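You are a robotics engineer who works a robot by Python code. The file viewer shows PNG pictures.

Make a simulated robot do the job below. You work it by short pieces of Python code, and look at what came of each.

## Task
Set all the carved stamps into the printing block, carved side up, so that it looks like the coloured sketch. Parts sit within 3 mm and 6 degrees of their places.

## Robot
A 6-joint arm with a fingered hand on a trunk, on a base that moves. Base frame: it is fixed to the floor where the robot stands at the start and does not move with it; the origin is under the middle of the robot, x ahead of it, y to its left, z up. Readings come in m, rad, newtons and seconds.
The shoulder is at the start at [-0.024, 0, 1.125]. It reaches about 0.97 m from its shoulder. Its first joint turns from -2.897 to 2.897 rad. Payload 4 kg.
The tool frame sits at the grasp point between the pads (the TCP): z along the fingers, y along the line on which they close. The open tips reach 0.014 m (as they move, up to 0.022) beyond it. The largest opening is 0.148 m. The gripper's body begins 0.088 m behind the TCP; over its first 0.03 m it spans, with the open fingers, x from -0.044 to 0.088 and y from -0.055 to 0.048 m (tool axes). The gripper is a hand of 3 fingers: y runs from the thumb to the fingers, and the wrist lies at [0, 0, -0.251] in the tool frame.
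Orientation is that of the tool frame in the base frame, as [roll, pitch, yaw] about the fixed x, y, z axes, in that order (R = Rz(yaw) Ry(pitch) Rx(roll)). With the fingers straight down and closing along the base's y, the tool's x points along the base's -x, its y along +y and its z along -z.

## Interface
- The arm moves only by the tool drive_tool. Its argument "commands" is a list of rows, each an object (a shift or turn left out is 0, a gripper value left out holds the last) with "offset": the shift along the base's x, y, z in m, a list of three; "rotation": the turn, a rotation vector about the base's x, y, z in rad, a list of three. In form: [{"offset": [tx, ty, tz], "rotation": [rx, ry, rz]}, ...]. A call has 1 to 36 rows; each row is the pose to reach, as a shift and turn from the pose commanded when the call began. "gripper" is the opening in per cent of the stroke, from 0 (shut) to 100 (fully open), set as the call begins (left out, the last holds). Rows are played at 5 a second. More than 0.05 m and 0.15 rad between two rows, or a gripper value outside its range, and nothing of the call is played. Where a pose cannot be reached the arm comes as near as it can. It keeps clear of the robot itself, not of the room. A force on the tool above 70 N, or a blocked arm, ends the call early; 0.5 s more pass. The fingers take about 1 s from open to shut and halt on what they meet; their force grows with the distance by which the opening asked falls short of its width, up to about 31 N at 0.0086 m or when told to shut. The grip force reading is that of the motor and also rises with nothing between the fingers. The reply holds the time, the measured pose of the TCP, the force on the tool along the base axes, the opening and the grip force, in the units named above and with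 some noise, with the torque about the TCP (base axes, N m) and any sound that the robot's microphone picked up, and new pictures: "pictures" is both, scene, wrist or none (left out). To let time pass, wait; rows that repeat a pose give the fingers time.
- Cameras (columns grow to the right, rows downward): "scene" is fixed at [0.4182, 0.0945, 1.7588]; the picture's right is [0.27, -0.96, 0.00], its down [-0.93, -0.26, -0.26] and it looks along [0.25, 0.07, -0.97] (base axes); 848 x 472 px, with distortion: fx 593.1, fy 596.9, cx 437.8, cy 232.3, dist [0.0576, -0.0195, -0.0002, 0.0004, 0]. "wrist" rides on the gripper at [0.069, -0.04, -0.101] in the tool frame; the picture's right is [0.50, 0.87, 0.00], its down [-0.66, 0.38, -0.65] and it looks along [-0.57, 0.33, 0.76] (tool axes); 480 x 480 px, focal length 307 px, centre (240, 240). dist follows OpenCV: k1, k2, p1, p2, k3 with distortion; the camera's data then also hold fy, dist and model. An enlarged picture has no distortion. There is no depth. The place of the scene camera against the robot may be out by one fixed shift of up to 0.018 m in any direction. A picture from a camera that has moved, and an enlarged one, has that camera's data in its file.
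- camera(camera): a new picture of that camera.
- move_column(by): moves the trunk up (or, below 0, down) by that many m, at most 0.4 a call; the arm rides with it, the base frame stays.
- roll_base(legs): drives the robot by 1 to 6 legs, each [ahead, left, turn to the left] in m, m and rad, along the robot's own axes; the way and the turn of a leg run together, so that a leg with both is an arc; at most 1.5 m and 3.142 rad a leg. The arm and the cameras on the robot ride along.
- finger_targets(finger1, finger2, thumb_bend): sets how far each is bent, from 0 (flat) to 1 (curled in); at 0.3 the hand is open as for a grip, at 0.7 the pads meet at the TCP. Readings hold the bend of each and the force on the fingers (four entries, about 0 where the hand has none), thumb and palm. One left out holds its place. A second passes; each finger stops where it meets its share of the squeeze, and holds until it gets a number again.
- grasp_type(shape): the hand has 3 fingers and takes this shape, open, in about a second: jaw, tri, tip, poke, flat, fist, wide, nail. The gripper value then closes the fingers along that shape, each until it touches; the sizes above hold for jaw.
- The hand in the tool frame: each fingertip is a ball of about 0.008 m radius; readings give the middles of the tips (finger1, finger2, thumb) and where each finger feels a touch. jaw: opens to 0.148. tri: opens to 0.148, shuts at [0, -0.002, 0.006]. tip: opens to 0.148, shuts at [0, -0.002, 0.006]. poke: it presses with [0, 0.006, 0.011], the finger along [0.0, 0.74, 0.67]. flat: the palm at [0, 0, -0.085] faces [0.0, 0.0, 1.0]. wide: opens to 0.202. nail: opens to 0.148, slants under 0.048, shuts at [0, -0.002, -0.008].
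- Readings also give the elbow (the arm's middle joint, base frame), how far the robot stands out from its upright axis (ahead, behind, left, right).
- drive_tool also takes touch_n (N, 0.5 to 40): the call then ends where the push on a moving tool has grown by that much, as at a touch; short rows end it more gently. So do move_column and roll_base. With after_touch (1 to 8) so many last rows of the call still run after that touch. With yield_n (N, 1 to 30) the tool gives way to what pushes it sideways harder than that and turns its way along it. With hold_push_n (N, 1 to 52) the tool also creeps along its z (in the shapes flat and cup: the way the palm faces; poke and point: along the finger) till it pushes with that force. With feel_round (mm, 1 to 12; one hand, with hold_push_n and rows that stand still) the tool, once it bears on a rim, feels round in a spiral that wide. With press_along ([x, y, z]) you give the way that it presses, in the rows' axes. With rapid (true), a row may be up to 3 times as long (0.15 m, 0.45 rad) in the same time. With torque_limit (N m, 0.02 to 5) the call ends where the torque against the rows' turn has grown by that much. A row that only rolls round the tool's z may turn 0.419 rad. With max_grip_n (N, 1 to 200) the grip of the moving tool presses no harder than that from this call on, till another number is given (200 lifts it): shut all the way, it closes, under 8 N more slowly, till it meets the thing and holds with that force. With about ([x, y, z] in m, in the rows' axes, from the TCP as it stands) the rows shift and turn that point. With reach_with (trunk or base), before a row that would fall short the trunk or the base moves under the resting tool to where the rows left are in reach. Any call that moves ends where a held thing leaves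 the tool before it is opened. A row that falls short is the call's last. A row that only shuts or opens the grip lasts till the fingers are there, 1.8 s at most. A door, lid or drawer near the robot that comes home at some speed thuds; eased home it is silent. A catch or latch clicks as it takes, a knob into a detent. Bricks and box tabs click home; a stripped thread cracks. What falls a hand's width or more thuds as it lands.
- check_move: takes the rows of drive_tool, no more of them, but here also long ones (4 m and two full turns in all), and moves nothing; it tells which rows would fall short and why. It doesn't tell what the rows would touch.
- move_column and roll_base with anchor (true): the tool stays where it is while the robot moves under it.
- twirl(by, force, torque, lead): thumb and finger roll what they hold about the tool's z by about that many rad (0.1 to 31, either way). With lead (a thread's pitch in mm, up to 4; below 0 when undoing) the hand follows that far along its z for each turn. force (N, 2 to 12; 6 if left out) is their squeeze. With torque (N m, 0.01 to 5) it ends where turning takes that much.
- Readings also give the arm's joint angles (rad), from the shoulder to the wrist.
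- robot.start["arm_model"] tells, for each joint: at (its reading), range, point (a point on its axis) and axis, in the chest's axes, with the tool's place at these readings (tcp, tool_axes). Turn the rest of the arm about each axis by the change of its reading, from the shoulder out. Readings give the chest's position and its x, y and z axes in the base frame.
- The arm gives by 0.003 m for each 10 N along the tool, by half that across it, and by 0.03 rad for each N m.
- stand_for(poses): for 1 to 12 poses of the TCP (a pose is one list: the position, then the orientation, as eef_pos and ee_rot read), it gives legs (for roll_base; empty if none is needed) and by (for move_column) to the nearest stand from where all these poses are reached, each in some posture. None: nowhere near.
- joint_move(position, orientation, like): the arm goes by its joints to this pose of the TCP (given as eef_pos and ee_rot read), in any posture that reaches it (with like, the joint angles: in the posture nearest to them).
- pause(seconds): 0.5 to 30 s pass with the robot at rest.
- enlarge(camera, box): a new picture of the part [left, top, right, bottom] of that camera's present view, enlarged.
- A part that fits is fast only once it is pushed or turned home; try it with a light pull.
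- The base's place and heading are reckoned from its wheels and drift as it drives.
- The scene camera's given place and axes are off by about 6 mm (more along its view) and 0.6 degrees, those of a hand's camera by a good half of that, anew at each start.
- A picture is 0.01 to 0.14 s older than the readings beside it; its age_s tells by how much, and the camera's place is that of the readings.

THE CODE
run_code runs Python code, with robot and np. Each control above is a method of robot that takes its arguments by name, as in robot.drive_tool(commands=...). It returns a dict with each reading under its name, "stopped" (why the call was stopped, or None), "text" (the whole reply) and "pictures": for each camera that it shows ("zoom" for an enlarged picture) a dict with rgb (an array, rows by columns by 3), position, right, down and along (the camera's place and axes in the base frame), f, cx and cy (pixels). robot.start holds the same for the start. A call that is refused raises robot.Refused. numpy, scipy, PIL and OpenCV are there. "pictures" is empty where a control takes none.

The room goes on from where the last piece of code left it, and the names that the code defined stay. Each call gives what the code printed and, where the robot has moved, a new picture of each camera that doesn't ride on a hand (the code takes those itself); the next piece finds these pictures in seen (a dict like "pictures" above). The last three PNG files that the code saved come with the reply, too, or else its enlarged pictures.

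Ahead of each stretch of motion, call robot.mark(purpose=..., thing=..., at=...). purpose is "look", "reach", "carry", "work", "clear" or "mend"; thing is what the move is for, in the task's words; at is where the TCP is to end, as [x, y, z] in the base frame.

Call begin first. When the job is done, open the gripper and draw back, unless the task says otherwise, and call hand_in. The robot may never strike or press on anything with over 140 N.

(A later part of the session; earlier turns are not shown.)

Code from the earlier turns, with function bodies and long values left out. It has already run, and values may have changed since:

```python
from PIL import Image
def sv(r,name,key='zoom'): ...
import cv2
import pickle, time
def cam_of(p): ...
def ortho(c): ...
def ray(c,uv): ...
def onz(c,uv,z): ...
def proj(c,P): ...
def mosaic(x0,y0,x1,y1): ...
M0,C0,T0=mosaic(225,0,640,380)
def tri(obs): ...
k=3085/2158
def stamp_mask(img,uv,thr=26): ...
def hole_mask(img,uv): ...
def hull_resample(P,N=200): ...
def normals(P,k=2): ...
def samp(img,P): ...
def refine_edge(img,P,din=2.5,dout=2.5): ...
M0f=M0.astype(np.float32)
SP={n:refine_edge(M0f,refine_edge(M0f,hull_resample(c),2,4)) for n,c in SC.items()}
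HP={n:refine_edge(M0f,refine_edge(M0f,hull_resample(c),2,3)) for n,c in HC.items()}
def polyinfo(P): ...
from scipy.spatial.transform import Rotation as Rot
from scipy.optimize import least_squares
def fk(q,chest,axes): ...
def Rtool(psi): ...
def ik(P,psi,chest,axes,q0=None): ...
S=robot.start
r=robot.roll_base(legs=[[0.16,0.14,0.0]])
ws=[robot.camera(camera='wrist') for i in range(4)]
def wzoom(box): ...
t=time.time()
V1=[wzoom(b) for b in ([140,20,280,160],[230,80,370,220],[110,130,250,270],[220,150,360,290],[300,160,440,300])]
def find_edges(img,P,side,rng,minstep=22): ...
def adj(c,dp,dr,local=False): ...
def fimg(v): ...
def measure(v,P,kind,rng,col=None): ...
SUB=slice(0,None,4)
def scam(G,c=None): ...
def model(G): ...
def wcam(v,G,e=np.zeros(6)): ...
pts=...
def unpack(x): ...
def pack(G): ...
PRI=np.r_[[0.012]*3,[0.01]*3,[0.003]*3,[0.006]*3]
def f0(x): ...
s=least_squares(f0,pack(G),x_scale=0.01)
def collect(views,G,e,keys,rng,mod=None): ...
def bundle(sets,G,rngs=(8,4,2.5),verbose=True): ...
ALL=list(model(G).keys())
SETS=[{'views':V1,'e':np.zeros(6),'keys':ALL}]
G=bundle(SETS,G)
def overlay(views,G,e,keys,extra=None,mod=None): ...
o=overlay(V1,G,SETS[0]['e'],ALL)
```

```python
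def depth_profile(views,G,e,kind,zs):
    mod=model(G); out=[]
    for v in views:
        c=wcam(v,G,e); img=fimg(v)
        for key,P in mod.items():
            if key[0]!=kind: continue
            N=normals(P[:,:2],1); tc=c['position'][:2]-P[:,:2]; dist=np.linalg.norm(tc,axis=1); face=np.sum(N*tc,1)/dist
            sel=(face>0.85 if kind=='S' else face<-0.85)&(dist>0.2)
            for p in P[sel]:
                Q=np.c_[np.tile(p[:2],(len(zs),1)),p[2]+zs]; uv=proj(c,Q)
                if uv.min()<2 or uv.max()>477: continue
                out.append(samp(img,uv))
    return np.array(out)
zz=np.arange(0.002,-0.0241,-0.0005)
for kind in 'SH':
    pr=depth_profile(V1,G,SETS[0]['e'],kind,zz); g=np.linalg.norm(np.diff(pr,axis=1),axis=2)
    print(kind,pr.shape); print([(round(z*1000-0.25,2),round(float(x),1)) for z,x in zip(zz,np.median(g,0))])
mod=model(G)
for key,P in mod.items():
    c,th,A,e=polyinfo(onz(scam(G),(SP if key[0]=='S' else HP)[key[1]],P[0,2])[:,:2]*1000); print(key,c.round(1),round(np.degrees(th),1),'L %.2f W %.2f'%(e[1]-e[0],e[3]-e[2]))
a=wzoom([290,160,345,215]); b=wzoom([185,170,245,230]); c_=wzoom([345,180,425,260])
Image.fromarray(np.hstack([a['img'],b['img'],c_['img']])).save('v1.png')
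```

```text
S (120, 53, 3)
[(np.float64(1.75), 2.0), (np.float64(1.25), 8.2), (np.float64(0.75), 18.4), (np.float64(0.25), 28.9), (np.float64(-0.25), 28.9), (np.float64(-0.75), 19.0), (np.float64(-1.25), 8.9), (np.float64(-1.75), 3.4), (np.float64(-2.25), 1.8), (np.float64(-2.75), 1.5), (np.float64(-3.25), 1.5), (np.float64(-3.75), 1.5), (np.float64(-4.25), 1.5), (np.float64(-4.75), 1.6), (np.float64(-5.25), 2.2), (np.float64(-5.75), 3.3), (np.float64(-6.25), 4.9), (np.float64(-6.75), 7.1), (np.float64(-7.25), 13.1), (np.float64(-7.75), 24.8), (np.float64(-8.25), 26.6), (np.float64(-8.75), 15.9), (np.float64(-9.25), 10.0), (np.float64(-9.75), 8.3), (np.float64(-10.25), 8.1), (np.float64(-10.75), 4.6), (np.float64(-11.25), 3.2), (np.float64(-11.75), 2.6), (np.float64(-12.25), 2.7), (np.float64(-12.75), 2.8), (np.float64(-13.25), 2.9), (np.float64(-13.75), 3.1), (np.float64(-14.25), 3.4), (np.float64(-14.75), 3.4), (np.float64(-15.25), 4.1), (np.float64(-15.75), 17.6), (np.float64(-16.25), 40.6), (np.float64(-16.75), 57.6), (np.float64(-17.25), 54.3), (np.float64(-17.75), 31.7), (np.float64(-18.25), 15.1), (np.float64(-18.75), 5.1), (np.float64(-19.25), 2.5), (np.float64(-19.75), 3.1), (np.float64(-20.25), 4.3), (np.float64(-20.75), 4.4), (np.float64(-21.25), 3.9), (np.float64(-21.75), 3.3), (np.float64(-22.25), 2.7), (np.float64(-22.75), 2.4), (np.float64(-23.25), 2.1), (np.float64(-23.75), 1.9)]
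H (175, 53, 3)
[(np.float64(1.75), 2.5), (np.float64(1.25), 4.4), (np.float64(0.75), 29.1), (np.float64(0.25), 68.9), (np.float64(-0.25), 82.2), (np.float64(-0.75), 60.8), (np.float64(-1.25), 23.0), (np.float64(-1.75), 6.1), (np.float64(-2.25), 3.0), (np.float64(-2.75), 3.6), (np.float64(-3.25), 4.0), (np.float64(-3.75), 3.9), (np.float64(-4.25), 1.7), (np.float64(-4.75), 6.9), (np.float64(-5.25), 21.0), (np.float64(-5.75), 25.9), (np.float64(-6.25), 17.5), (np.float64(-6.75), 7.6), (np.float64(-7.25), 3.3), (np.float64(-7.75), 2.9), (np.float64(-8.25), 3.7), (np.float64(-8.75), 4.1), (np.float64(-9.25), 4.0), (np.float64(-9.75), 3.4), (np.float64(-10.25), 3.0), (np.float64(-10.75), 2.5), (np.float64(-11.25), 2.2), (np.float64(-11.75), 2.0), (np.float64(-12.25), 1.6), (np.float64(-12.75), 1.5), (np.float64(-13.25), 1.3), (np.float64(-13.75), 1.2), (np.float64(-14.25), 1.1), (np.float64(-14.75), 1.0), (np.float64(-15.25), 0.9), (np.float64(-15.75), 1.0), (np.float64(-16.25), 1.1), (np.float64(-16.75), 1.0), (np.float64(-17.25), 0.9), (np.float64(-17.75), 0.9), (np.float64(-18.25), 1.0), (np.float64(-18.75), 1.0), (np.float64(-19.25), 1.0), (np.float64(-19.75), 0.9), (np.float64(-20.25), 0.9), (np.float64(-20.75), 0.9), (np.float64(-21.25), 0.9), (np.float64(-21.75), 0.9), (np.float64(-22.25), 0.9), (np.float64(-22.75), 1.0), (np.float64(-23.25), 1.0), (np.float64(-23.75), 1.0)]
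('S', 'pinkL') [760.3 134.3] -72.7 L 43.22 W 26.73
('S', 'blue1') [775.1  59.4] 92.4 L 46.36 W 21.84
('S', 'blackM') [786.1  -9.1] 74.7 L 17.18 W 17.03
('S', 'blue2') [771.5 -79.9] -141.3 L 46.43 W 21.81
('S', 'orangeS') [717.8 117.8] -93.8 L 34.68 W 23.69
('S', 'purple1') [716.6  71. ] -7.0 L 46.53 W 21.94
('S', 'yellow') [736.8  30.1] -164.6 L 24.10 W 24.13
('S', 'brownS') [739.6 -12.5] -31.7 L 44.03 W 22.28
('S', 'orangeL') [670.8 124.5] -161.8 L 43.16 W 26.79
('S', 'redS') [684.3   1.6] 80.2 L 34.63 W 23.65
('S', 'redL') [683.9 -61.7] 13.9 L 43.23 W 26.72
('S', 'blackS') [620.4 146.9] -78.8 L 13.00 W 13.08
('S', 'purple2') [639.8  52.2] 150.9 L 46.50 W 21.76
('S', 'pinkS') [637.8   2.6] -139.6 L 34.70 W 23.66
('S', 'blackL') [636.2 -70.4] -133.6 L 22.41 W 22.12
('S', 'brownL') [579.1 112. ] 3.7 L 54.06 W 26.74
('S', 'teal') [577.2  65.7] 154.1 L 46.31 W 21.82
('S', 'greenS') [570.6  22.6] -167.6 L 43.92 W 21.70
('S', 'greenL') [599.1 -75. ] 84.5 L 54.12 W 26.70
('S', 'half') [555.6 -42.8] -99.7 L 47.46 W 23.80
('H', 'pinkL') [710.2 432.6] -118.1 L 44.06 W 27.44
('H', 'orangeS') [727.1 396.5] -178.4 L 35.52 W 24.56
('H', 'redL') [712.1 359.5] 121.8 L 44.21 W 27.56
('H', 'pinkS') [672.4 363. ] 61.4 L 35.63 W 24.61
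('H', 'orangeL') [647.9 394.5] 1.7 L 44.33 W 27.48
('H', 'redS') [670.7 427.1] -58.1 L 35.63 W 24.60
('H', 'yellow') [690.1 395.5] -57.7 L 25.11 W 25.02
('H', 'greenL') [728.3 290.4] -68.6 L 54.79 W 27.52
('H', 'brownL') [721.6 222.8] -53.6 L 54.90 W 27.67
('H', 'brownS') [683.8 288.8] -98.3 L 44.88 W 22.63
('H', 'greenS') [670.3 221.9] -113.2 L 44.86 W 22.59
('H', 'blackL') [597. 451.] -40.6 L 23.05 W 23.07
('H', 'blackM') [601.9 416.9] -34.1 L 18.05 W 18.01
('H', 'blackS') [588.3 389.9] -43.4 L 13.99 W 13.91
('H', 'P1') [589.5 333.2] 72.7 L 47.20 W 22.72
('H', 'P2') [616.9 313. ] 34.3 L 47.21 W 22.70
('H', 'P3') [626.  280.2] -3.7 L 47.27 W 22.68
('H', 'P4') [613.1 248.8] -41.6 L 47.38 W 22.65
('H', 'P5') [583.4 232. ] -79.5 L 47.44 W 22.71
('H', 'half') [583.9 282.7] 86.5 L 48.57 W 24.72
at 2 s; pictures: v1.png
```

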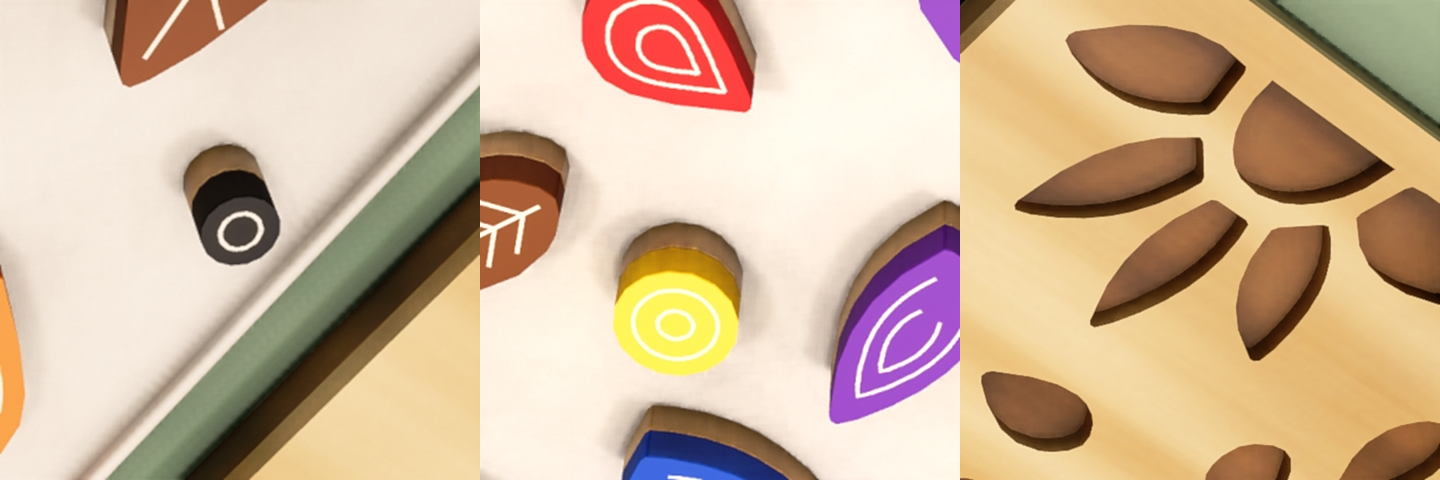

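```python
def R2(a): return np.array([[np.cos(a),-np.sin(a)],[np.sin(a),np.cos(a)]])
def wrap(a): return (a+np.pi)%(2*np.pi)-np.pi
def sdist(Q,P):
    """signed distance of points Q to closed polygon P, and outward direction"""
    Q=np.atleast_2d(Q); A=P; B=np.roll(P,-1,0); D=B-A
    t=np.clip(np.einsum('qnc,nc->qn',Q[:,None]-A,D)/np.maximum((D*D).sum(1),1e-18),0,1)
    V=Q[:,None]-(A+t[...,None]*D); d=np.linalg.norm(V,axis=2); j=d.argmin(1); ar=np.arange(len(Q))
    v=V[ar,j]; dd=d[ar,j]; sg=np.sign(np.sum(v*(Q-P.mean(0)),1))
    return dd*sg, v/np.maximum(dd,1e-12)[:,None]*sg[:,None]
TYPE={'pinkL':'dropL','orangeL':'dropL','redL':'dropL','pinkS':'dropS','orangeS':'dropS','redS':'dropS','blue1':'pet','blue2':'pet','purple1':'pet','purple2':'pet','teal':'pet','greenL':'leafL','brownL':'leafL','greenS':'leafS','brownS':'leafS','half':'half','yellow':'c24','blackL':'c22','blackM':'c17','blackS':'c13'}
HTYPE={n:TYPE.get(n,'pet') for n in HP}
def pose_of(P,typ):
    c,th,A,e=polyinfo(P)
    if typ=='half':   # axis: from the flat side to the arc
        th=th+np.pi/2 if e[3]>-e[2] else th-np.pi/2
    if typ[0]=='c': th=0.
    return np.r_[c,wrap(th)]
def place2(sh,p): return sh@R2(p[2]).T+p[:2]
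def fitpose(sh,P,p0,circle=False):
    def f(x): return sdist(P,place2(sh,[x[0],x[1],0 if circle else x[2]]))[0]-x[3]
    s=least_squares(f,np.r_[p0,0],x_scale=[1e-3,1e-3,.05,1e-3],loss='soft_l1',f_scale=1e-4)
    return np.r_[s.x[:2],0 if circle else s.x[2]],s.x[3],np.std(s.fun)
def build():
    global SHAPE,SPOSE,HPOSE,SW,HW
    c=scam(G); SW={n:onz(c,SP[n],G['zs'])[:,:2] for n in SP}; HW={n:onz(c,HP[n],G['zb'])[:,:2] for n in HP}
    SHAPE={}
    for t in set(TYPE.values()):
        pts=[]
        for n in SW:
            if TYPE[n]==t: p=pose_of(SW[n],t); pts.append((SW[n]-p[:2])@R2(p[2]))
        if t[0]=='c': a=np.linspace(0,2*np.pi,100,endpoint=False); SHAPE[t]=np.c_[np.cos(a),np.sin(a)]*np.median(np.linalg.norm(pts[0],axis=1)); continue
        base=hull_resample(pts[0]*1000,140)/1000; N=normals(base,1)
        d=np.median([sdist(base,Q*[1,s])[0] for Q in pts for s in (1,-1)],0); SHAPE[t]=base-N*d[:,None]
    SPOSE={};HPOSE={}; txt=[]
    for n in SW: SPOSE[n],o,sd=fitpose(SHAPE[TYPE[n]],SW[n],pose_of(SW[n],TYPE[n]),TYPE[n][0]=='c'); txt.append('S %s %.2f %.2f'%(n,o*1e3,sd*1e3))
    for n in HW: HPOSE[n],o,sd=fitpose(SHAPE[HTYPE[n]],HW[n],pose_of(HW[n],HTYPE[n]),HTYPE[n][0]=='c'); txt.append('H %s %.2f %.2f'%(n,o*1e3,sd*1e3))
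    return txt
print(build())
AZ=np.radians([0,120,240])
def sym_grasp(sh,phi,rb=0.008):
    U=np.c_[np.cos(phi+AZ),np.sin(phi+AZ)]
    s=least_squares(lambda x:sdist(x[:2]+x[2]*U,sh)[0]-rb,[0,0,0.021],x_scale=1e-3)
    B=s.x[:2]+s.x[2]*U; d,N=sdist(B,sh)
    dev=np.degrees(np.arcsin(np.clip(U[:,0]*N[:,1]-U[:,1]*N[:,0],-1,1)))
    # least friction needed: best point of concurrency for the three contact forces
    Cn=B-N*rb; gx,gy=np.meshgrid(np.linspace(-.04,.04,81),np.linspace(-.04,.04,81)); X=np.c_[gx.ravel(),gy.ravel()]
    F=X[:,None]-Cn; F/=np.maximum(np.linalg.norm(F,axis=2,keepdims=True),1e-9)
    ang=np.degrees(np.arccos(np.clip(-(F*N).sum(2),-1,1))).max(1)
    cr=np.stack([F[:,i,0]*F[:,(i+1)%3,1]-F[:,i,1]*F[:,(i+1)%3,0] for i in range(3)],1)
    good=(cr>0.15).all(1)|(cr<-0.15).all(1)
    return dict(phi=phi,c=s.x[:2],R=s.x[2],U=U,dev=dev,fr=ang[good].min() if good.any() else 90,N=N,Cn=Cn)
GR={t:[sym_grasp(SHAPE[t],np.radians(a)) for a in range(0,120,5)] for t in SHAPE}
for t in ['dropL','dropS','pet','leafL','leafS','half']:
    print(t)
    for g in GR[t][:13]: print('  phi %3d c %s R %.1f dev %s fr %.0f'%(round(np.degrees(g['phi'])),(g['c']*1e3).round(1),g['R']*1e3,g['dev'].round(),g['fr']))
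```

```text
['S pinkL 0.00 0.06', 'S blue1 0.00 0.05', 'S blackM 0.01 0.18', 'S blue2 -0.00 0.06', 'S orangeS -0.01 0.07', 'S purple1 -0.00 0.11', 'S yellow 0.01 0.06', 'S brownS 0.01 0.12', 'S orangeL -0.02 0.16', 'S redS -0.01 0.08', 'S redL 0.01 0.10', 'S blackS 0.01 0.18', 'S purple2 0.06 0.08', 'S pinkS 0.03 0.05', 'S blackL 0.01 0.16', 'S brownL 0.02 0.12', 'S teal -0.01 0.05', 'S greenS -0.01 0.11', 'S greenL -0.01 0.14', 'S half 0.00 0.06', 'H pinkL 0.38 0.06', 'H orangeS 0.39 0.06', 'H redL 0.38 0.06', 'H pinkS 0.43 0.06', 'H orangeL 0.40 0.06', 'H redS 0.40 0.06', 'H yellow 0.40 0.07', 'H greenL 0.39 0.12', 'H brownL 0.42 0.12', 'H brownS 0.44 0.06', 'H greenS 0.42 0.07', 'H blackL 0.46 0.06', 'H blackM 0.47 0.05', 'H blackS 0.45 0.04', 'H P1 0.43 0.07', 'H P2 0.43 0.06', 'H P3 0.42 0.07', 'H P4 0.41 0.07', 'H P5 0.45 0.07', 'H half 0.44 0.10']
dropL
  phi   0 c [ 7.6 -0. ] R 24.6 dev [ -1. -23.  26.] fr 4
  phi   5 c [7.3 0.9] R 24.5 dev [ 11. -25.  28.] fr 6
  phi  10 c [6.1 1.7] R 24.5 dev [ 30. -29.  28.] fr 17
  phi  15 c [4.  2.2] R 24.3 dev [ 40. -20.  23.] fr 27
  phi  20 c [1.8 2.2] R 23.9 dev [ 41. -19.  18.] fr 27
  phi  25 c [0.1 2.1] R 23.4 dev [ 36. -12.  13.] fr 20
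  phi  30 c [-1.2  1.9] R 23.0 dev [ 30. -13.  10.] fr 15
  phi  35 c [-2.2  1.7] R 22.8 dev [ 23. -14.   6.] fr 8
  phi  40 c [-3.2  1.5] R 22.6 dev [ 25. -11.   2.] fr 10
  phi  45 c [-3.9  1.1] R 22.4 dev [22. -5. -5.] fr 8
  phi  50 c [-4.3  0.7] R 22.3 dev [16. -6. -9.] fr 2
  phi  55 c [-4.6  0.3] R 22.3 dev [11. -6. -9.] fr 3
  phi  60 c [-4.6 -0. ] R 22.3 dev [ 9.  2. -7.] fr 3
dropS
  phi   0 c [ 4.9 -0. ] R 22.5 dev [ -1. -18.  19.] fr 2
  phi   5 c [4.6 0.6] R 22.5 dev [ 13. -19.  20.] fr 5
  phi  10 c [3.9 1.2] R 22.3 dev [ 22. -17.  19.] fr 10
  phi  15 c [2.9 1.5] R 22.1 dev [ 33. -17.  17.] fr 19
  phi  20 c [1.4 1.6] R 21.7 dev [ 38. -12.  14.] fr 25
  phi  25 c [0.2 1.5] R 21.3 dev [32. -8. 10.] fr 20
  phi  30 c [-0.6  1.3] R 20.9 dev [29. -7.  8.] fr 19
  phi  35 c [-1.4  1.1] R 20.6 dev [23. -9.  5.] fr 11
  phi  40 c [-2.   0.9] R 20.5 dev [18. -6. -1.] fr 8
  phi  45 c [-2.5  0.7] R 20.3 dev [17. -3. -1.] fr 8
  phi  50 c [-2.7  0.4] R 20.2 dev [16. -4. -2.] fr 7
  phi  55 c [-3.   0.2] R 20.1 dev [ 8. -2. -4.] fr 3
  phi  60 c [-3.1 -0. ] R 20.1 dev [ 4.  1. -4.] fr 2
pet
  phi   0 c [12.4  0. ] R 21.5 dev [ -1. -35.  35.] fr 11
  phi   5 c [11.8  1.1] R 21.6 dev [ 16. -39.  31.] fr 13
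  phi  10 c [10.3  2.1] R 21.9 dev [ 28. -37.  26.] fr 14
  phi  15 c [7.6 2.8] R 22.2 dev [ 40. -39.  20.] fr 30
  phi  20 c [4.1 3.3] R 22.4 dev [ 42. -35.  15.] fr 31
  phi  25 c [0.8 3.5] R 22.5 dev [ 37. -37.   8.] fr 23
  phi  30 c [-2.4  3.6] R 22.5 dev [ 40. -37.  -0.] fr 23
  phi  35 c [-4.9  3.3] R 22.3 dev [ 36. -23.  -7.] fr 19
  phi  40 c [-6.3  2.8] R 22.1 dev [ 34. -12. -11.] fr 14
  phi  45 c [-7.   2.2] R 21.8 dev [ 32.   2. -14.] fr 13
  phi  50 c [-7.2  1.5] R 21.5 dev [ 30.   8. -15.] fr 14
  phi  55 c [-7.2  0.7] R 21.3 dev [ 26.   5. -20.] fr 7
  phi  60 c [-7.1 -0. ] R 21.3 dev [ 23.   0. -23.] fr 1
leafL
  phi   0 c [13.5  0. ] R 24.0 dev [  2. -37.  38.] fr 15
  phi   5 c [12.7  1.3] R 24.2 dev [ 16. -42.  33.] fr 18
  phi  10 c [10.5  2.4] R 24.6 dev [ 32. -36.  28.] fr 17
  phi  15 c [6.9 3.1] R 24.9 dev [ 45. -38.  22.] fr 34
  phi  20 c [3.2 3.4] R 24.9 dev [ 41. -28.  17.] fr 27
  phi  25 c [0.4 3.5] R 24.8 dev [ 39. -27.  12.] fr 24
  phi  30 c [-1.7  3.3] R 24.5 dev [ 36. -17.   7.] fr 19
  phi  35 c [-3.6  3. ] R 24.2 dev [ 35. -25.   2.] fr 18
  phi  40 c [-5.4  2.6] R 24.1 dev [ 30. -21.  -3.] fr 11
  phi  45 c [-6.7  2.1] R 24.0 dev [ 26. -14.  -7.] fr 6
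  phi  50 c [-7.6  1.5] R 23.9 dev [ 26. -14. -13.] fr 5
  phi  55 c [-8.4  0.8] R 23.8 dev [ 27.  -9. -17.] fr 4
  phi  60 c [-8.8  0. ] R 23.7 dev [ 23.   2. -23.] fr 2
leafS
  phi   0 c [10.4 -0. ] R 21.5 dev [ -2. -35.  35.] fr 10
  phi   5 c [9.9 1.1] R 21.7 dev [ 14. -41.  30.] fr 16
  phi  10 c [8.3 2. ] R 21.9 dev [ 28. -33.  25.] fr 17
  phi  15 c [6.2 2.6] R 21.9 dev [ 38. -32.  20.] fr 25
  phi  20 c [3.3 2.9] R 21.9 dev [ 43. -36.  14.] fr 30
  phi  25 c [0.7 3. ] R 21.8 dev [ 37. -25.  10.] fr 23
  phi  30 c [-1.2  2.9] R 21.6 dev [ 34. -25.   4.] fr 19
  phi  35 c [-2.9  2.6] R 21.4 dev [ 36. -20.  -1.] fr 21
  phi  40 c [-4.4  2.2] R 21.2 dev [ 31. -24.  -6.] fr 13
  phi  45 c [-5.6  1.8] R 21.1 dev [ 25. -14. -10.] fr 4
  phi  50 c [-6.3  1.3] R 21.1 dev [ 23. -12. -15.] fr 2
  phi  55 c [-6.8  0.7] R 21.1 dev [ 21.  -8. -20.] fr 4
  phi  60 c [-6.9 -0. ] R 21.1 dev [ 22.  -1. -23.] fr 2
half
  phi   0 c [-4.8  0.1] R 26.4 dev [ -0.  56. -58.] fr 43
  phi   5 c [-3.8 -7.4] R 25.0 dev [-14.  55. -10.] fr 36
  phi  10 c [-2.6 -8.8] R 24.1 dev [-19.  50.   6.] fr 31
  phi  15 c [-1.4 -8.8] R 23.7 dev [-23.  45.  22.] fr 28
  phi  20 c [-0.3 -8.2] R 23.3 dev [-20.  40.  18.] fr 22
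  phi  25 c [ 0.7 -7.7] R 23.0 dev [-19.  35.  17.] fr 17
  phi  30 c [ 1.6 -7. ] R 22.7 dev [-21.  31.  21.] fr 12
  phi  35 c [ 2.3 -6. ] R 22.5 dev [-25.  25.  25.] fr 13
  phi  40 c [ 3.  -4.8] R 22.4 dev [-24.  20.  23.] fr 10
  phi  45 c [ 3.5 -3.7] R 22.3 dev [-21.  15.  23.] fr 6
  phi  50 c [ 3.8 -2.5] R 22.3 dev [-24.  10.  23.] fr 8
  phi  55 c [ 4.1 -1.3] R 22.2 dev [-22.   5.  22.] fr 6
  phi  60 c [ 4.1 -0. ] R 22.2 dev [-23.  -0.  22.] fr 2
at 2 s; pictures: none, as the robot has not moved
```

```python
trayC=onz(scam(G),np.array([(1010,672),(1673,872),(1497,1550),(791,1318)])*k,G['zs']-0.012)[:,:2]; print('tray',trayC.round(3))
print('marker',onz(scam(G),np.array([(148,517)])*k,G['zb']).round(3),onz(scam(G),np.array([(74,403)])*k,G['zb']+0.09).round(3))
DEST={n:[n] for n in SP if n in HP}; DEST.update(purple1=['P1','P4'],purple2=['P1','P4'],blue1=['P2','P5'],blue2=['P2','P5'],teal=['P3'])
def balls(g,pose,m): return place2(np.vstack([g['c']+(g['R']+d)*g['U'] for d in (0,m)]),pose)
def clear_tables():
    global CP,CH,CR
    CP={};CH={};CR={}
    for n in SP:
        for i,g in enumerate(GR[TYPE[n]]):
            B=balls(g,SPOSE[n],0.003)
            CP[n,i]={o:sdist(B,place2(SHAPE[TYPE[o]],SPOSE[o]))[0].min()*1e3 for o in SP if o!=n and np.linalg.norm(SPOSE[o][:2]-SPOSE[n][:2])<0.085}
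            CR[n,i]=-sdist(B,trayC)[0].max()*1e3-3
    for n in HP:
        for i,g in enumerate(GR[HTYPE[n]]):
            B=balls(g,HPOSE[n],0.002)
            CH[n,i]={o:sdist(B,place2(SHAPE[HTYPE[o]],HPOSE[o]))[0].min()*1e3 for o in HP if o!=n and np.linalg.norm(HPOSE[o][:2]-HPOSE[n][:2])<0.085}
clear_tables()
def mn(d): return min(list(d.values())+[30])
print(' '*12,' '.join('%3d'%a for a in range(0,120,5)))
for n in SP: print('pick %-8s'%n,' '.join('%3.0f'%mn(CP[n,i]) for i in range(24)))
for n in SP:
    if min(CR[n,i] for i in range(24))<11: print('rim  %-8s'%n,' '.join('%3.0f'%CR[n,i] for i in range(24)))
for n in HP: print('put  %-8s'%n,' '.join('%3.0f'%mn(CH[n,i]) for i in range(24)))
for n,o in [('P3',['half']),('P2',['half','P3']),('P1',['half','P2']),('P4',['half','P3']),('P5',['half','P4']),('pinkL',['yellow']),('pinkL',['yellow','redS']),('pinkL',['yellow','orangeS']),('redS',['yellow','pinkL']),('redS',['yellow','orangeL'])]:
    print('put %-6s'%n,' '.join('%3.0f'%min(CH[n,i].get(x,30) for x in o) for i in range(24)),o)
```

```text
tray [[ 0.812  0.158]
 [ 0.8   -0.117]
 [ 0.524 -0.104]
 [ 0.536  0.17 ]]
marker [[0.779 0.516 0.82 ]] [[0.782 0.519 0.91 ]]
               0   5  10  15  20  25  30  35  40  45  50  55  60  65  70  75  80  85  90  95 100 105 110 115
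pick pinkL     10   9   9   9   9   9   9   9   9   9  10  11  12  13  15  17  19  22  24  23  20  16  13  11
pick blue1     14  16  17  14  11  11  11  13  14  13  12  12  12  13  14  15  15  16  16  15  14  14  13  14
pick blackM    16  18  20  21  23  22  20  19  17  16  15  14  13  12  11  11  10  10  10  11  11  12  13  15
pick blue2     30  30  30  30  30  30  30  30  30  30  30  30  30  30  30  30  30  30  30  30  30  30  30  30
pick orangeS    5   6   6   7   7   7   8   8   9  10  11  12  14  15  17  18  16  15  14  13  12   9   7   6
pick purple1    7   6   6   9  13  17  20  20  17  15  13  12  10   9   7   6   6   5   5   6   6   7   8   8
pick yellow     9   8   7   6   6   6   6   7   8   9  10  11  13  15  15  13  12  11  10  10  10  10  10  10
pick brownS    15  12  10   8   6   6   8  10  12  15  18  20  18  16  16  15  16  15  15  15  15  16  16  16
pick orangeL   26  24  20  17  13  10   9   7   6   7   8   9  11  13  16  18  21  24  23  23  23  23  25  28
pick redS      11  12  13  15  15  15  15  16  16  16  17  17  15  14  13  12  11  11  10  10  10  10  10  10
pick redL      28  30  30  27  23  19  16  14  11  10   8   8   8   8  10  12  14  17  20  23  26  26  27  27
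pick blackS    16  16  16  17  17  18  19  20  21  23  24  24  23  22  22  22  22  21  20  19  18  17  17  17
pick purple2   12   9   8  10  12  12  13  16  19  22  24  24  23  22  20  18  17  17  17  18  19  20  18  15
pick pinkS     15  13  12  10  10  10  11  12  13  15  17  19  17  16  14  13  12  11  11  11  12  13  15  17
pick blackL     8   8   7   8   9   9   8   7   6   5   4   3   3   3   3   3   4   4   5   7   8  10  10   9
pick brownL    12  13  12  12  11  11  11  11  11  12  12  13  14  15  17  19  21  18  15  13  11  10  10  11
pick teal      13  12  10   9   8   9  11  13  16  15  14  13  12  12  11   9   8   9  10  11  13  14  14  14
pick greenS    13  14  14  14  13  13  13  13  14  14  15  17  18  20  18  15  13  10   9   8   8   8  10  11
pick greenL     5   4   4   4   5   5   5   5   4   4   3   3   3   3   4   5   7  10  13  16  19  14   9   6
pick half      16  15  16  16  17  18  20  21  23  25  23  21  19  17  16  15  15  15  15  16  16  17  19  19
rim  pinkL      9   7   5   2  -1  -3  -4  -5  -6  -6  -6  -6  -5  -4  -3  -1   1   3   6   9  12  12  12  11
rim  blue1      8   9   8   8   8   8   8   8   8   8   8   9   9  10  10  11  12  13  11  10   9   8   8   8
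rim  blackM    -4  -4  -3  -3  -2  -2  -1   0   1   3   4   5   5   4   3   1   0  -1  -2  -2  -3  -3  -4  -4
rim  blue2      9   6   5   5   3   0  -2  -3  -3  -2  -0   2   4   6   7  10  12  11  11  12  13  14  15  11
rim  blackS     2   3   4   5   6   7   7   6   5   4   3   2   1   1   0  -0  -1  -1  -1  -1  -0   0   1   1
rim  brownL    30  30  31  27  22  18  15  13  11   9   8   7   7   8   9  11  13  16  19  22  27  30  30  30
rim  teal       9   8   8   9  12  15  18  21  23  25  27  28  29  31  33  34  36  35  31  26  22  17  13  10
rim  greenS     4   5   8  11  15  19  22  25  29  31  30  29  28  26  24  22  20  17  15  12   9   6   4   4
rim  greenL    29  28  24  18  13   8   5   2  -0  -2  -4  -5  -6  -5  -5  -3  -2   1   3   7  11  16  21  26
rim  half       3   6   7   7   6   6   6   5   5   5   5   5   5   4   4   4   4   4   4   4   4   4   4   4
put  pinkL     -4  -3  -0   4   6   6   6   6   6   6   7   8   8   7   7   6   6   6   6   6   6   3  -0  -3
put  orangeS   -4  -3  -1   1   5   6   6   6   6   6   6   6   6   6   6   6   6   6   6   6   4   1  -1  -4
put  redL      -4  -3   0   4   6   6   6   6   6   7   7   8   8   7   7   6   6   6   6   6   6   4  -0  -3
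put  pinkS     -4  -3  -1   1   5   6   6   6   6   6   6   6   6   6   6   6   6   6   6   6   4   1  -1  -4
put  orangeL   -4  -3   0   4   6   6   6   6   6   6   7   8   8   7   7   6   6   6   6   6   6   4  -0  -3
put  redS      -4  -3  -1   2   5   6   6   6   6   6   6   6   6   6   6   6   6   6   6   6   4   1  -1  -4
put  yellow    -3  -2  -0   2   3   5   7   7   5   3   1  -1  -3  -2   0   2   4   6   8   6   4   3   1  -1
put  greenL    14  15  15  14  13  12  12  13  13  14  14  15  17  18  21  20  17  14  12   9   8   8  10  12
put  brownL    25  25  21  18  17  18  19  21  23  24  26  25  24  21  18  15  13  12  10  10  12  15  19  22
put  brownS    10   9   8   8   8  10  13  15  17  17  16  15  14  13  12  11  11  10  10  10  10  11  11  11
put  greenS    18  16  13  12  10  10  11  13  15  17  19  17  16  15  15  16  18  18  18  17  18  19  19  19
put  blackL    14  12  10   9   7   6   6   5   5   5   6   7   8  10  12  13  15  17  19  20  21  19  17  15
put  blackM     5   5   6   6   7   8  10  11  12  14  15  14  12  11   9   8   7   6   5   5   5   5   6   6
put  blackS    17  17  16  14  13  12  10   9   8   7   6   6   5   5   5   6   7   8   9  10  11  13  14  15
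put  P1         6   7   7   6   5   4   3   3   4   3   0  -2  -2  -2  -1  -0   2   3  -1  -2  -2  -0   2   4
put  P2         6   4   2  -0  -2  -2  -1   3   2  -0  -1  -2  -2  -2  -1  -0   2   3  -0  -2  -2  -0   2   4
put  P3         6   4   2   0  -2  -2  -1   3   2   0  -1  -2  -2  -2  -1  -0   2   3  -0  -2  -2  -0   2   4
put  P4         6   4   2  -0  -2  -2  -1   3   2   0  -1  -2  -2  -2  -1  -0   2   3  -0  -2  -2   0   2   4
put  P5         6   4   2   0  -2  -2  -1   3   2  -0  -1  -2  -2  -2   0   3   4   3   4   4   5   6   7   7
put  half      -2  -1  -1  -2  -2  -2  -2  -1   3   1  -1  -2  -2  -2  -1   1   3  -0  -2  -2  -2  -2  -1  -1
put P3      33  31  28  23  18  14   9   5   2   0  -1  -2  -2  -2  -1  -0   2   5   9  13  18  23  27  31 ['half']
put P2       6   7   7   6   5   4   3   3   2  -0  -1  -2  -2  -2  -1  -0   2   3  -0  -2  -2  -0   2   4 ['half', 'P3']
put P1       6   7   7   6   5   4   3   3   4   3   0  -2  -2  -2  -1  -0   2   3  -1  -2  -2  -0   2   4 ['half', 'P2']
put P4       6   4   2  -0  -2  -2  -1   3   2   0  -1  -2  -2  -2  -1  -0   2   3   3   4   5   6   7   7 ['half', 'P3']
put P5       6   4   2   0  -2  -2  -1   3   2  -0  -1  -2  -2  -2   0   3   4   3   4   4   5   6   7   7 ['half', 'P4']
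put pinkL   -4  -3  -0   4   8  11  14  17  20  22  24  27  28  26  24  22  20  17  14  11   7   3  -0  -3 ['yellow']
put pinkL   -4  -3  -0   4   8  11  14  13  12  11  10   9   8   7   7   6   6   6   6   6   6   3  -0  -3 ['yellow', 'redS']
put pinkL   -4  -3  -0   4   6   6   6   6   6   6   7   8   8   9  10  12  13  13  14  11   7   3  -0  -3 ['yellow', 'orangeS']
put redS    -4  -3  -1   2   5   6   6   6   6   6   6   6   7   7   7   8   8   9  10   7   4   1  -1  -4 ['yellow', 'pinkL']
put redS    -4  -3  -1   2   5   8  10   9   8   8   7   7   6   6   6   6   6   6   6   6   4   1  -1  -4 ['yellow', 'orangeL']
at 2 s; pictures: none, as the robot has not moved
```

```python
def toolpose_from_cam(c):
    Rc=ortho(c); return Rc
RCT=ortho({'right':np.array([0.5,0.866,0]),'down':np.array([-0.6555,0.3785,-0.6535]),'along':np.array([-0.566,0.3268,0.7569])}); PCT=np.array([0.069,-0.04,-0.101])
def toolcam(v):
    d=dict(v); d.update(position=PCT,right=RCT[0],down=RCT[1],along=RCT[2]); return d
def sphere_outline(c,P,r):
    d=P-c['position']; L=np.linalg.norm(d); d/=L; a=np.cross(d,[0.3,0.2,1]); a/=np.linalg.norm(a); b=np.cross(d,a)
    t=np.linspace(0,2*np.pi,60); return proj(c,P+r*(np.outer(np.cos(t),a)+np.outer(np.sin(t),b)))
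tips=np.array(r['fingertips']) if 'fingertips' in r else np.array(S['fingertips'])
out=[]
for box in ([200,295,280,375],[0,75,110,185],[370,75,480,185]):
    v=wzoom(box); im=v['img'].copy(); c=toolcam(v)
    for T in tips: cv2.polylines(im,[sphere_outline(c,T.copy(),0.008).astype(np.int32)],True,(255,255,0),1)
    out.append(im)
Image.fromarray(np.hstack(out)).save('v1.png')
p=robot.enlarge(camera='scene',box=[500,215,641,294])['pictures']['zoom']; c=scam(G,cam_of(p)); im=p['rgb'].copy()
for T in tips: cv2.polylines(im,[sphere_outline(c,np.array([0.5442,-0.027,1.111])+Rtool(np.pi)@T,0.008).astype(np.int32)],True,(255,255,0),1)
Image.fromarray(im).save('v2.png')
```

```text
at 2 s; pictures: v1.png, v2.png
```

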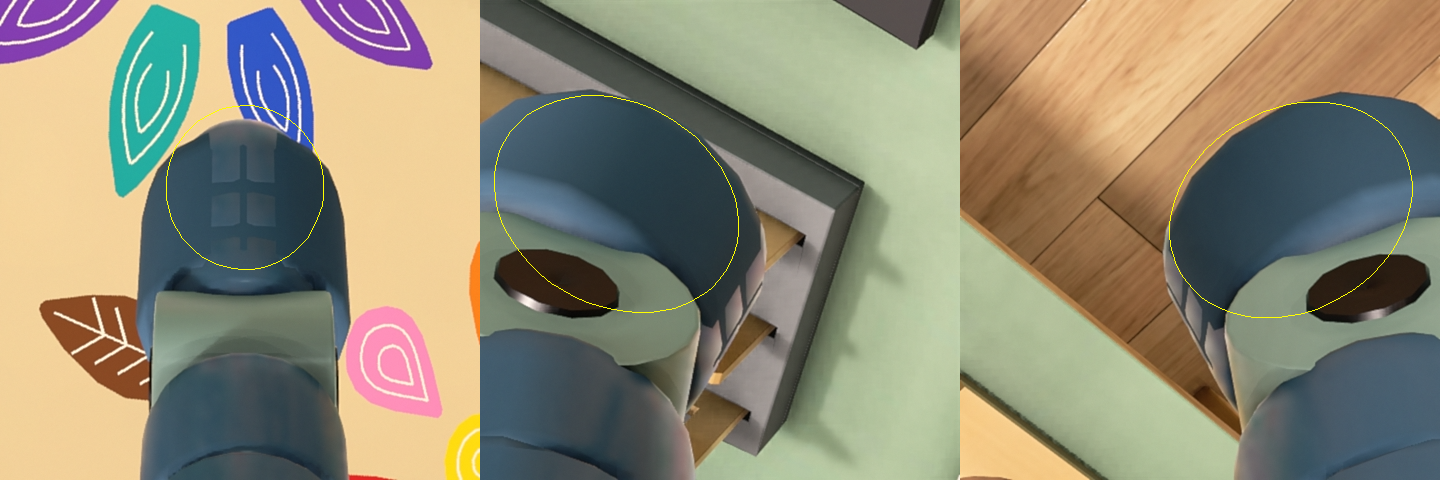

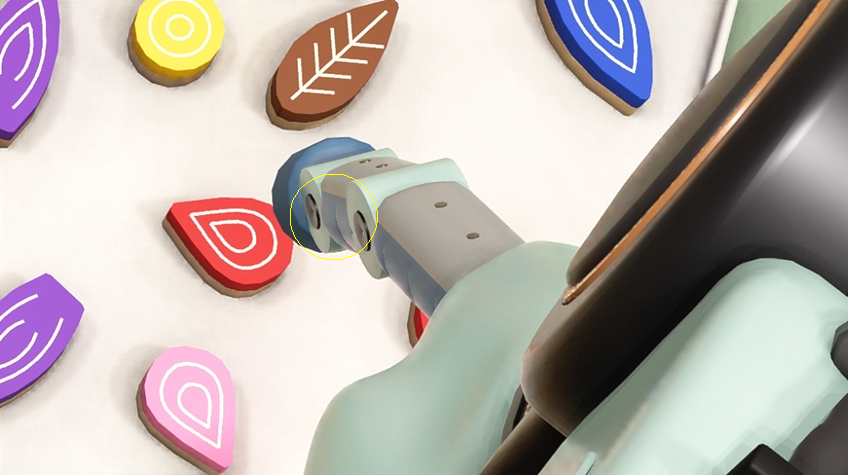

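```python
CMD={'p':np.array([0.5442,-0.027,1.111]),'R':Rtool(np.pi),'psi':np.pi}
LOG=[]
def ease(n):
    t=np.arange(1,n+1)/n
    return t if n<3 else 0.5*t+0.5*(0.5-0.5*np.cos(np.pi*t))
def rows_for(path,psis,vmax=0.045,wmax=0.14,nmin=1):
    """path: dense polyline (first point = commanded pose), psis: heading along it. Rows eased in and out."""
    path=np.array(path); psis=np.array(psis)
    cost=np.r_[0,np.cumsum(np.maximum(np.linalg.norm(np.diff(path,axis=0),axis=1)/vmax,abs(np.diff(psis))/wmax)+1e-9)]
    n=max(nmin,int(np.ceil(cost[-1]-1e-6)))
    while True:
        s=ease(n)*cost[-1]
        if np.diff(np.r_[0,s]).max()<=1.05 or n>=36: break
        n+=1
    if np.diff(np.r_[0,s]).max()>1.05: s=np.arange(1,n+1)/n*cost[-1]
    P=np.stack([np.interp(s,cost,path[:,i]) for i in range(3)],1); A=np.interp(s,cost,psis)
    return P,A
def drive(P,A,tilt=None,**kw):
    rows=[]
    for i,(p,a) in enumerate(zip(P,A)):
        Rr=Rot.from_rotvec([0,0,a-CMD['psi']])
        if tilt is not None: Rr=Rot.from_rotvec(np.r_[tilt,0]*(i+1)/len(P))*Rr
        rows.append({'offset':[float(x) for x in p-CMD['p']],'rotation':[float(x) for x in Rr.as_rotvec()]})
    r=robot.drive_tool(commands=rows,**kw)
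    CMD['p']=np.array(P[-1],float); CMD['psi']=float(A[-1]); LOG.append((dict(CMD),{k:v for k,v in r.items() if k!='pictures'}))
    global LAST; LAST=r
    return r
def brief(r):
    print('stop:',r['stopped'],'| cmd',CMD['p'].round(4),round(np.degrees(CMD['psi']),2),'| eef',r['eef_pos'],r['ee_rot'],'F',r['contact_force'],'w',r['width'],'grip',r['finger_force'],r['finger forces'],'bend',r['bend'],'tips',r['fingertips'],'t',r['time_s'])
def bez(p0,p1,p2,p3,n=60):
    t=np.linspace(0,1,n)[:,None]; return (1-t)**3*p0+3*t*(1-t)**2*p1+3*t*t*(1-t)*p2+t**3*p3
def camtool(v):
    """tool pose that the picture's camera data stand for"""
    Rt=ortho(v).T@RCT; return v['position']-Rt@PCT,Rt
def wtiles(boxes=None):
    return [wzoom(b) for b in (boxes or ([60,10,240,190],[240,10,420,190],[60,170,240,350],[240,170,420,350]))]
tgt=np.r_[SPOSE['yellow'][:2],G['zs']+0.085]; psi=np.radians(217)
robot.mark(purpose='reach',thing='yellow disc stamp',at=[float(x) for x in np.r_[tgt[:2],G['zs']+0.007]])
path=bez(CMD['p'],CMD['p']+(tgt-CMD['p'])*[0.4,0.4,0.2],tgt+[0,0,0.07],tgt)
P,A=rows_for(path,np.linspace(CMD['psi'],psi,len(path)))
r=drive(P,A,gripper=22); print(r['text'])
V2=wtiles(); print(camtool(V2[0]))
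w=robot.camera(camera='wrist'); sv(w,'w1.png','wrist')
Image.fromarray(np.vstack([np.hstack([v['img'] for v in V2[:2]]),np.hstack([v['img'] for v in V2[2:]])])).save('v1.png')
```

```text
time_s: 4.2
eef_pos: [0.7387, 0.0293, 0.9082]
ee_rot: [-3.141, -0.002, -2.496]
contact_force: [-0.3, -1.1, -0.7]
torque: [-0.03, -0.02, 0.02]
width: 0.0409
finger_force: 7.1
shape: jaw
bend: [0.6, 0.6, 0.57]
finger forces: [0.0, 0.1, 0.0, 0.1, 0.0, 0.0]
fingertips: [[0.0228, 0.0133, 0.0062], [-0.0241, 0.0126, 0.0065], [0.0004, -0.0319, 0.0062]]
joint angles: [0.176, 0.754, 0.0, 1.321, 0.03, 0.937, -2.41]
elbow: [0.4429, 0.0855, 1.3338]
joints allow a turn about the tool's z of: [5.411, -0.524]
trunk travel left (down, up): [-0.275, 0.042]
robot x, y, heading: [0.1595, 0.1365, 0.001]
stands out: [0.632, 0.278, 0.347, 0.26]
chest position: [0.1038, 0.1357, 1.1295]
chest axes: [[0.9912, -0.0001, -0.1322], [0.0001, 1.0, 0.0], [0.1322, 0.0, 0.9912]]
(array([0.73872172, 0.03100945, 0.90979756]), array([[-7.98226634e-01, -6.02357117e-01,  3.79886060e-04],
       [-6.02356397e-01,  7.98226415e-01,  1.16634513e-03],
       [-1.00579138e-03,  7.02180946e-04, -9.99999248e-01]]))
at 4 s; pictures: scene, w1.png, v1.png
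```

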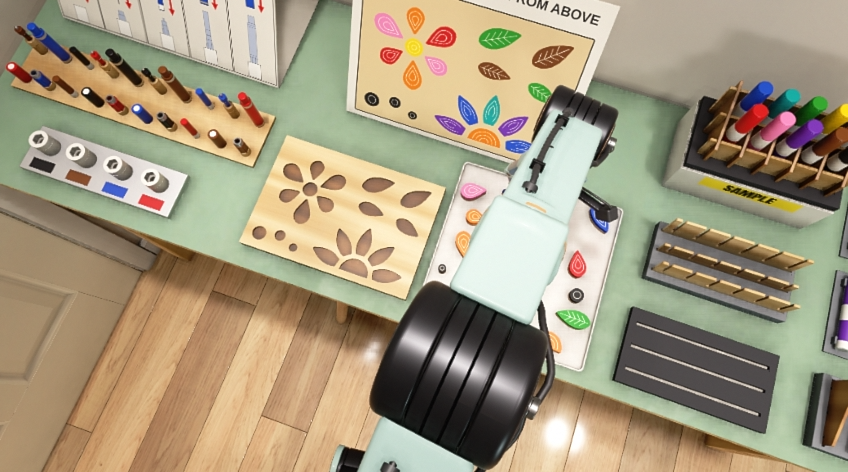

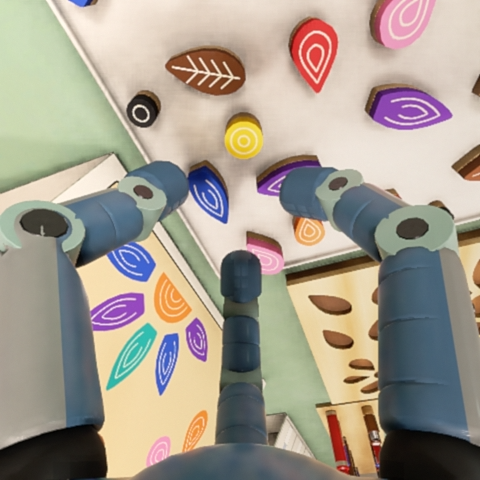

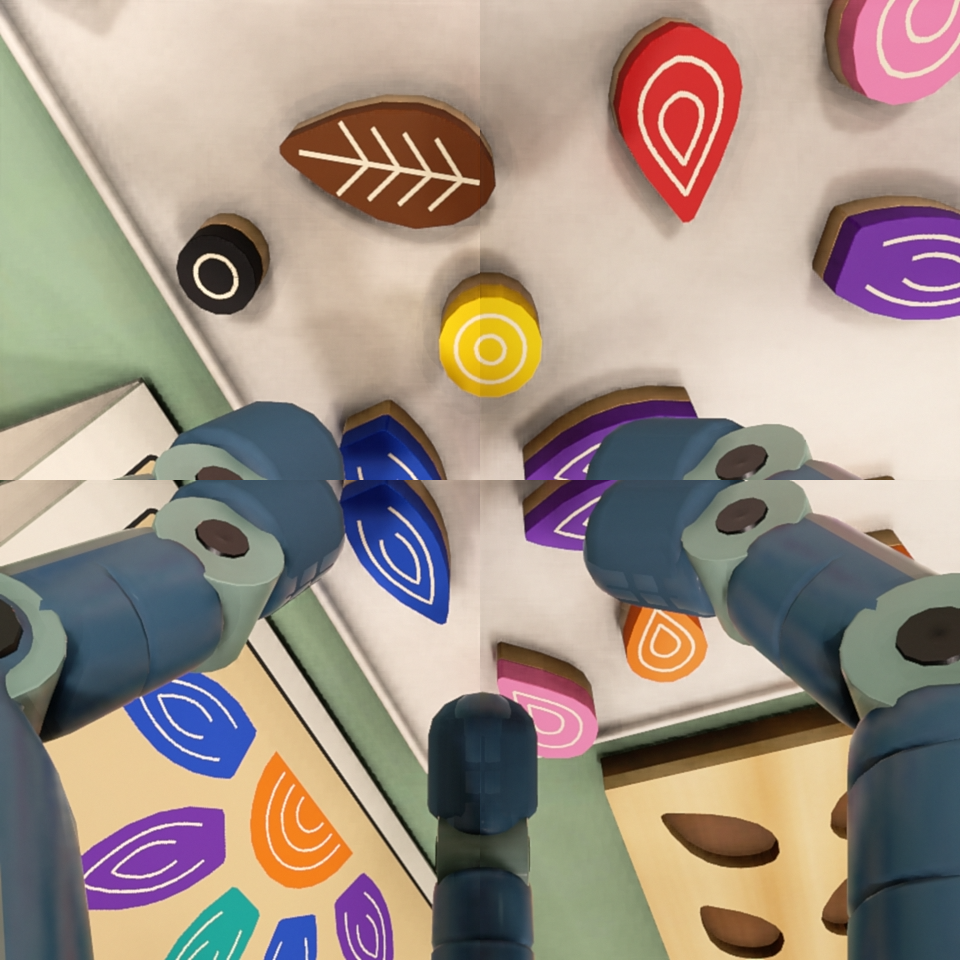

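```python
for n,vi,uv in [('blackM',0,(215,275)),('yellow',1,(10,349))]:
    print(n,proj(wcam(V2[vi],G),np.r_[SPOSE[n][:2],G['zs']]),uv)
def track(views,G,keys,e0=None,rngs=(14,6,3),mod=None,pri=(0.003,0.008),verbose=False):
    mod=mod or model(G); e=np.zeros(6) if e0 is None else e0.copy()
    for rng in rngs:
        obs=collect(views,G,e,keys,rng,mod)
        if not obs: return e,0,9,None
        def raw(x):
            cs=[wcam(v,G,x) for v in views]
            return np.concatenate([np.sum((proj(cs[vi],mod[key][ok])-E)*N,1) for vi,key,ok,E,N in obs])
        sc=max(0.6,rng/5)
        def f(x):
            r=raw(x)/sc; return np.r_[np.sign(r)*np.sqrt(np.log1p(r*r))*0.3,x/np.r_[[pri[0]]*3,[pri[1]]*3]]
        s=least_squares(f,e,x_scale=0.001,max_nfev=20); e=s.x
        rr=raw(e)
        if verbose: print(rng,len(rr),np.median(abs(rr)).round(2),(e*1e3).round(2))
    return e,len(rr),float(np.median(abs(rr))),np.linalg.inv(s.jac.T@s.jac)
e,n,m,cov=track(V2,G,ALL,rngs=(20,14,8,4,3),verbose=True)
def save4(o,name='v1.png'):
    while len(o)%2: o=o+[np.zeros_like(o[0])]
    Image.fromarray(np.vstack([np.hstack(o[i:i+2]) for i in range(0,len(o),2)]) if len(o)<=4 else np.vstack([np.hstack(o[:len(o)//2]),np.hstack(o[len(o)//2:])])).save(name)
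save4(overlay(V2,G,e,ALL))
```

```text
blackM [[211.58987926 270.61731022]] (215, 275)
yellow [[  4.57137153 343.63942627]] (10, 349)
20 453 0.49 [-1.07 -1.35  1.12  0.79 -0.94 -0.41]
14 438 0.31 [-1.23 -1.39  1.2   0.87 -0.28 -0.15]
8 427 0.26 [-1.31 -1.45  1.28  0.79  0.04  0.15]
4 424 0.25 [-1.44 -1.44  1.34  0.92  0.56  0.59]
3 422 0.24 [-1.48 -1.44  1.35  0.98  0.72  0.72]
at 4 s; pictures: v1.png
```

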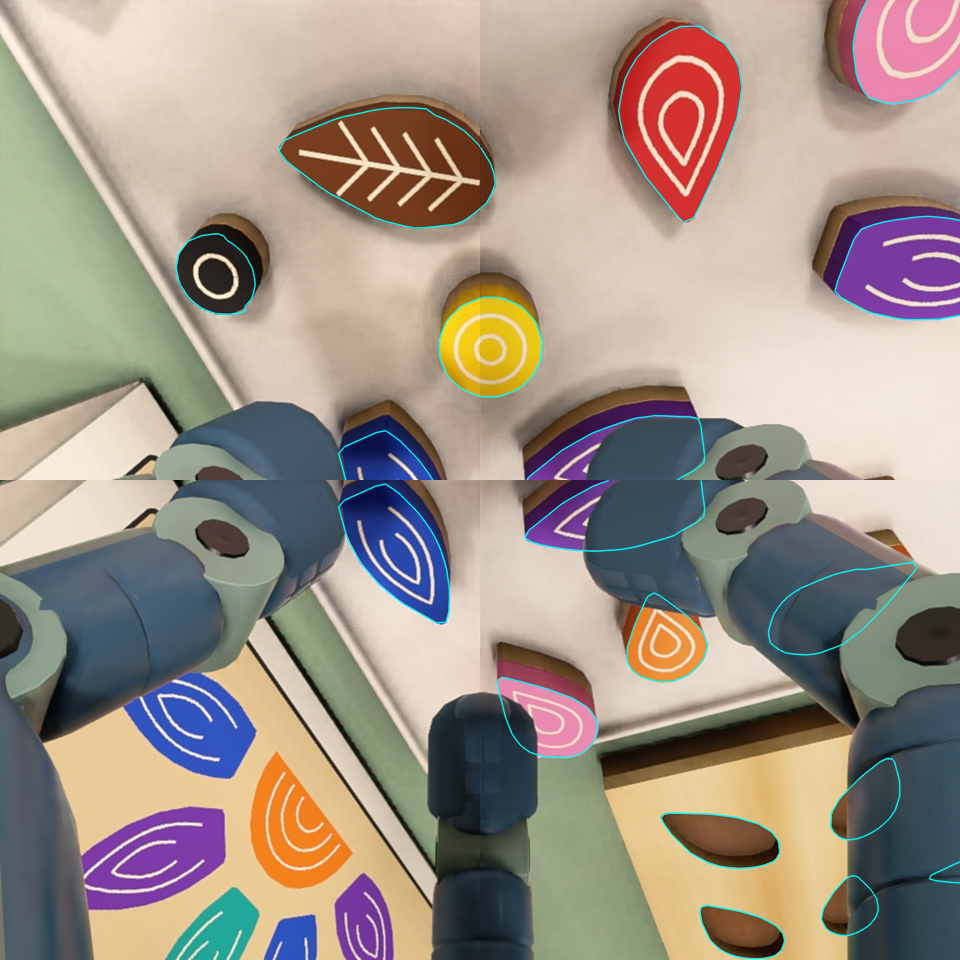

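```python
def offs(sh,d): return sh+normals(sh,1)*d
def remeasure():
    c=scam(G); v={'img':M0,'fi':cv2.GaussianBlur(M0f,(0,0),0.6)}; out=[]
    for kind,D,PO,TY,z,o in (('S',SP,SPOSE,TYPE,G['zs'],0),('H',HP,HPOSE,HTYPE,G['zb'],0.00045)):
        for n in D:
            sh=SHAPE[TY[n]]; P=place2(offs(sh,o),PO[n]); uv=proj(c,np.c_[P,np.full(len(P),z)])
            E,N,ok,_=measure(v,uv,kind,2.5); W=onz(c,E[ok],z)[:,:2]
            p,oo,sd=fitpose(sh,W,PO[n],TY[n][0]=='c'); out.append('%s %s d %s off %.2f sd %.2f n%d'%(kind,n,((p-PO[n])*[1e3,1e3,57.3]).round(2),oo*1e3,sd*1e3,ok.sum()))
            P=place2(offs(hull_resample(sh*1e3,200)/1e3,oo),p); D[n]=proj(c,np.c_[P,np.full(len(P),z)])
    return out
print('\n'.join(remeasure()))
SETS.append({'views':V2,'e':e,'keys':ALL})
G=bundle(SETS,G,rngs=(4,2.5)); build()
print('yellow',SPOSE['yellow'])
out=[]
for box in ([110,140,210,240],[190,230,290,330],[260,140,360,240]):
    v=wzoom(box); im=v['img'].copy(); c=toolcam(v)
    for T in np.array(LAST['fingertips']): cv2.polylines(im,[sphere_outline(c,T.copy(),0.008).astype(np.int32)],True,(255,255,0),1)
    out.append(im)
Image.fromarray(np.hstack(out)).save('v1.png')
```

```text
S pinkL d [ 0.02  0.01 -0.03] off 0.01 sd 0.07 n140
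S blue1 d [-0.   -0.    0.01] off -0.02 sd 0.07 n140
S blackM d [0. 0. 0.] off 0.00 sd 0.14 n100
S blue2 d [ 0. -0. -0.] off -0.03 sd 0.06 n140
S orangeS d [-0.01 -0.02 -0.04] off -0.04 sd 0.06 n140
S purple1 d [ 0.02  0.01 -0.  ] off -0.03 sd 0.08 n140
S yellow d [-0.02  0.01  0.  ] off -0.03 sd 0.07 n100
S brownS d [ 0.01  0.01 -0.01] off -0.01 sd 0.10 n136
S orangeL d [ 0.    0.02 -0.06] off -0.07 sd 0.07 n140
S redS d [-0.01  0.01  0.04] off -0.04 sd 0.07 n140
S redL d [-0.01  0.01 -0.1 ] off -0.02 sd 0.07 n140
S blackS d [0.   0.01 0.  ] off -0.01 sd 0.10 n98
S purple2 d [ 0.09 -0.06  0.37] off -0.01 sd 0.07 n140
S pinkS d [ 0.02 -0.04  0.11] off 0.07 sd 0.06 n140
S blackL d [0.01 0.01 0.  ] off -0.01 sd 0.11 n100
S brownL d [ 0.06  0.03 -0.1 ] off -0.03 sd 0.15 n137
S teal d [ 0.03 -0.03  0.22] off -0.07 sd 0.07 n140
S greenS d [-0.   -0.   -0.09] off -0.04 sd 0.07 n135
S greenL d [-0.01  0.02  0.08] off -0.04 sd 0.13 n137
S half d [-0.03 -0.03 -0.01] off -0.03 sd 0.07 n140
H pinkL d [ 0.    0.   -0.02] off 0.38 sd 0.06 n140
H orangeS d [-0.    0.    0.01] off 0.39 sd 0.06 n140
H redL d [ 0.   -0.    0.01] off 0.38 sd 0.06 n140
H pinkS d [0.   0.   0.02] off 0.43 sd 0.06 n140
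H orangeL d [-0.01  0.   -0.02] off 0.40 sd 0.06 n140
H redS d [-0.    0.    0.02] off 0.40 sd 0.06 n140
H yellow d [0. 0. 0.] off 0.40 sd 0.07 n100
H greenL d [-0. -0. -0.] off 0.39 sd 0.13 n140
H brownL d [ 0. -0. -0.] off 0.42 sd 0.12 n140
H brownS d [ 0.   -0.01  0.03] off 0.44 sd 0.07 n140
H greenS d [0. 0. 0.] off 0.42 sd 0.07 n140
H blackL d [0. 0. 0.] off 0.46 sd 0.07 n100
H blackM d [-0. -0.  0.] off 0.46 sd 0.05 n100
H blackS d [ 0. -0.  0.] off 0.45 sd 0.04 n100
H P1 d [ 0.01 -0.    0.03] off 0.44 sd 0.07 n140
H P2 d [ 0.01  0.01 -0.02] off 0.43 sd 0.06 n140
H P3 d [-0.01  0.    0.  ] off 0.42 sd 0.07 n140
H P4 d [-0.    0.   -0.01] off 0.41 sd 0.07 n140
H P5 d [ 0.   -0.01  0.02] off 0.45 sd 0.07 n140
H half d [ 0.01 -0.01 -0.01] off 0.44 sd 0.09 n140
4 [(2316, 0.24), (430, 0.25)]
numpy/_core/fromnumeric.py:3860: RuntimeWarning: Mean of empty slice.
  return _methods._mean(a, axis=axis, dtype=dtype,
numpy/_core/_methods.py:136: RuntimeWarning: invalid value encountered in divide
  ret = um.true_divide(
2.5 [(2314, 0.24), (429, 0.25)]
G [ 9.000e+00  2.500e+00 -4.100e+00  5.500e+00 -8.300e+00  3.500e+00
  1.500e+00 -0.000e+00 -3.000e-01 -1.800e+00  2.100e+00  1.700e+00
  8.268e+02  8.233e+02] 
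sd [2.8 2.6 3.7 2.4 2.7 4.5 1.8 2.4 2.5 1.7 3.2 3.6 3.1 3.2] 
e [array([ 0. ,  0.1, -0. , -0.7,  0.3, -0. ]), array([ 0. , -0.1,  0. ,  0.5, -0.1,  0.2])]
yellow [0.73408164 0.03102387 0.        ]
at 4 s; pictures: v1.png
```

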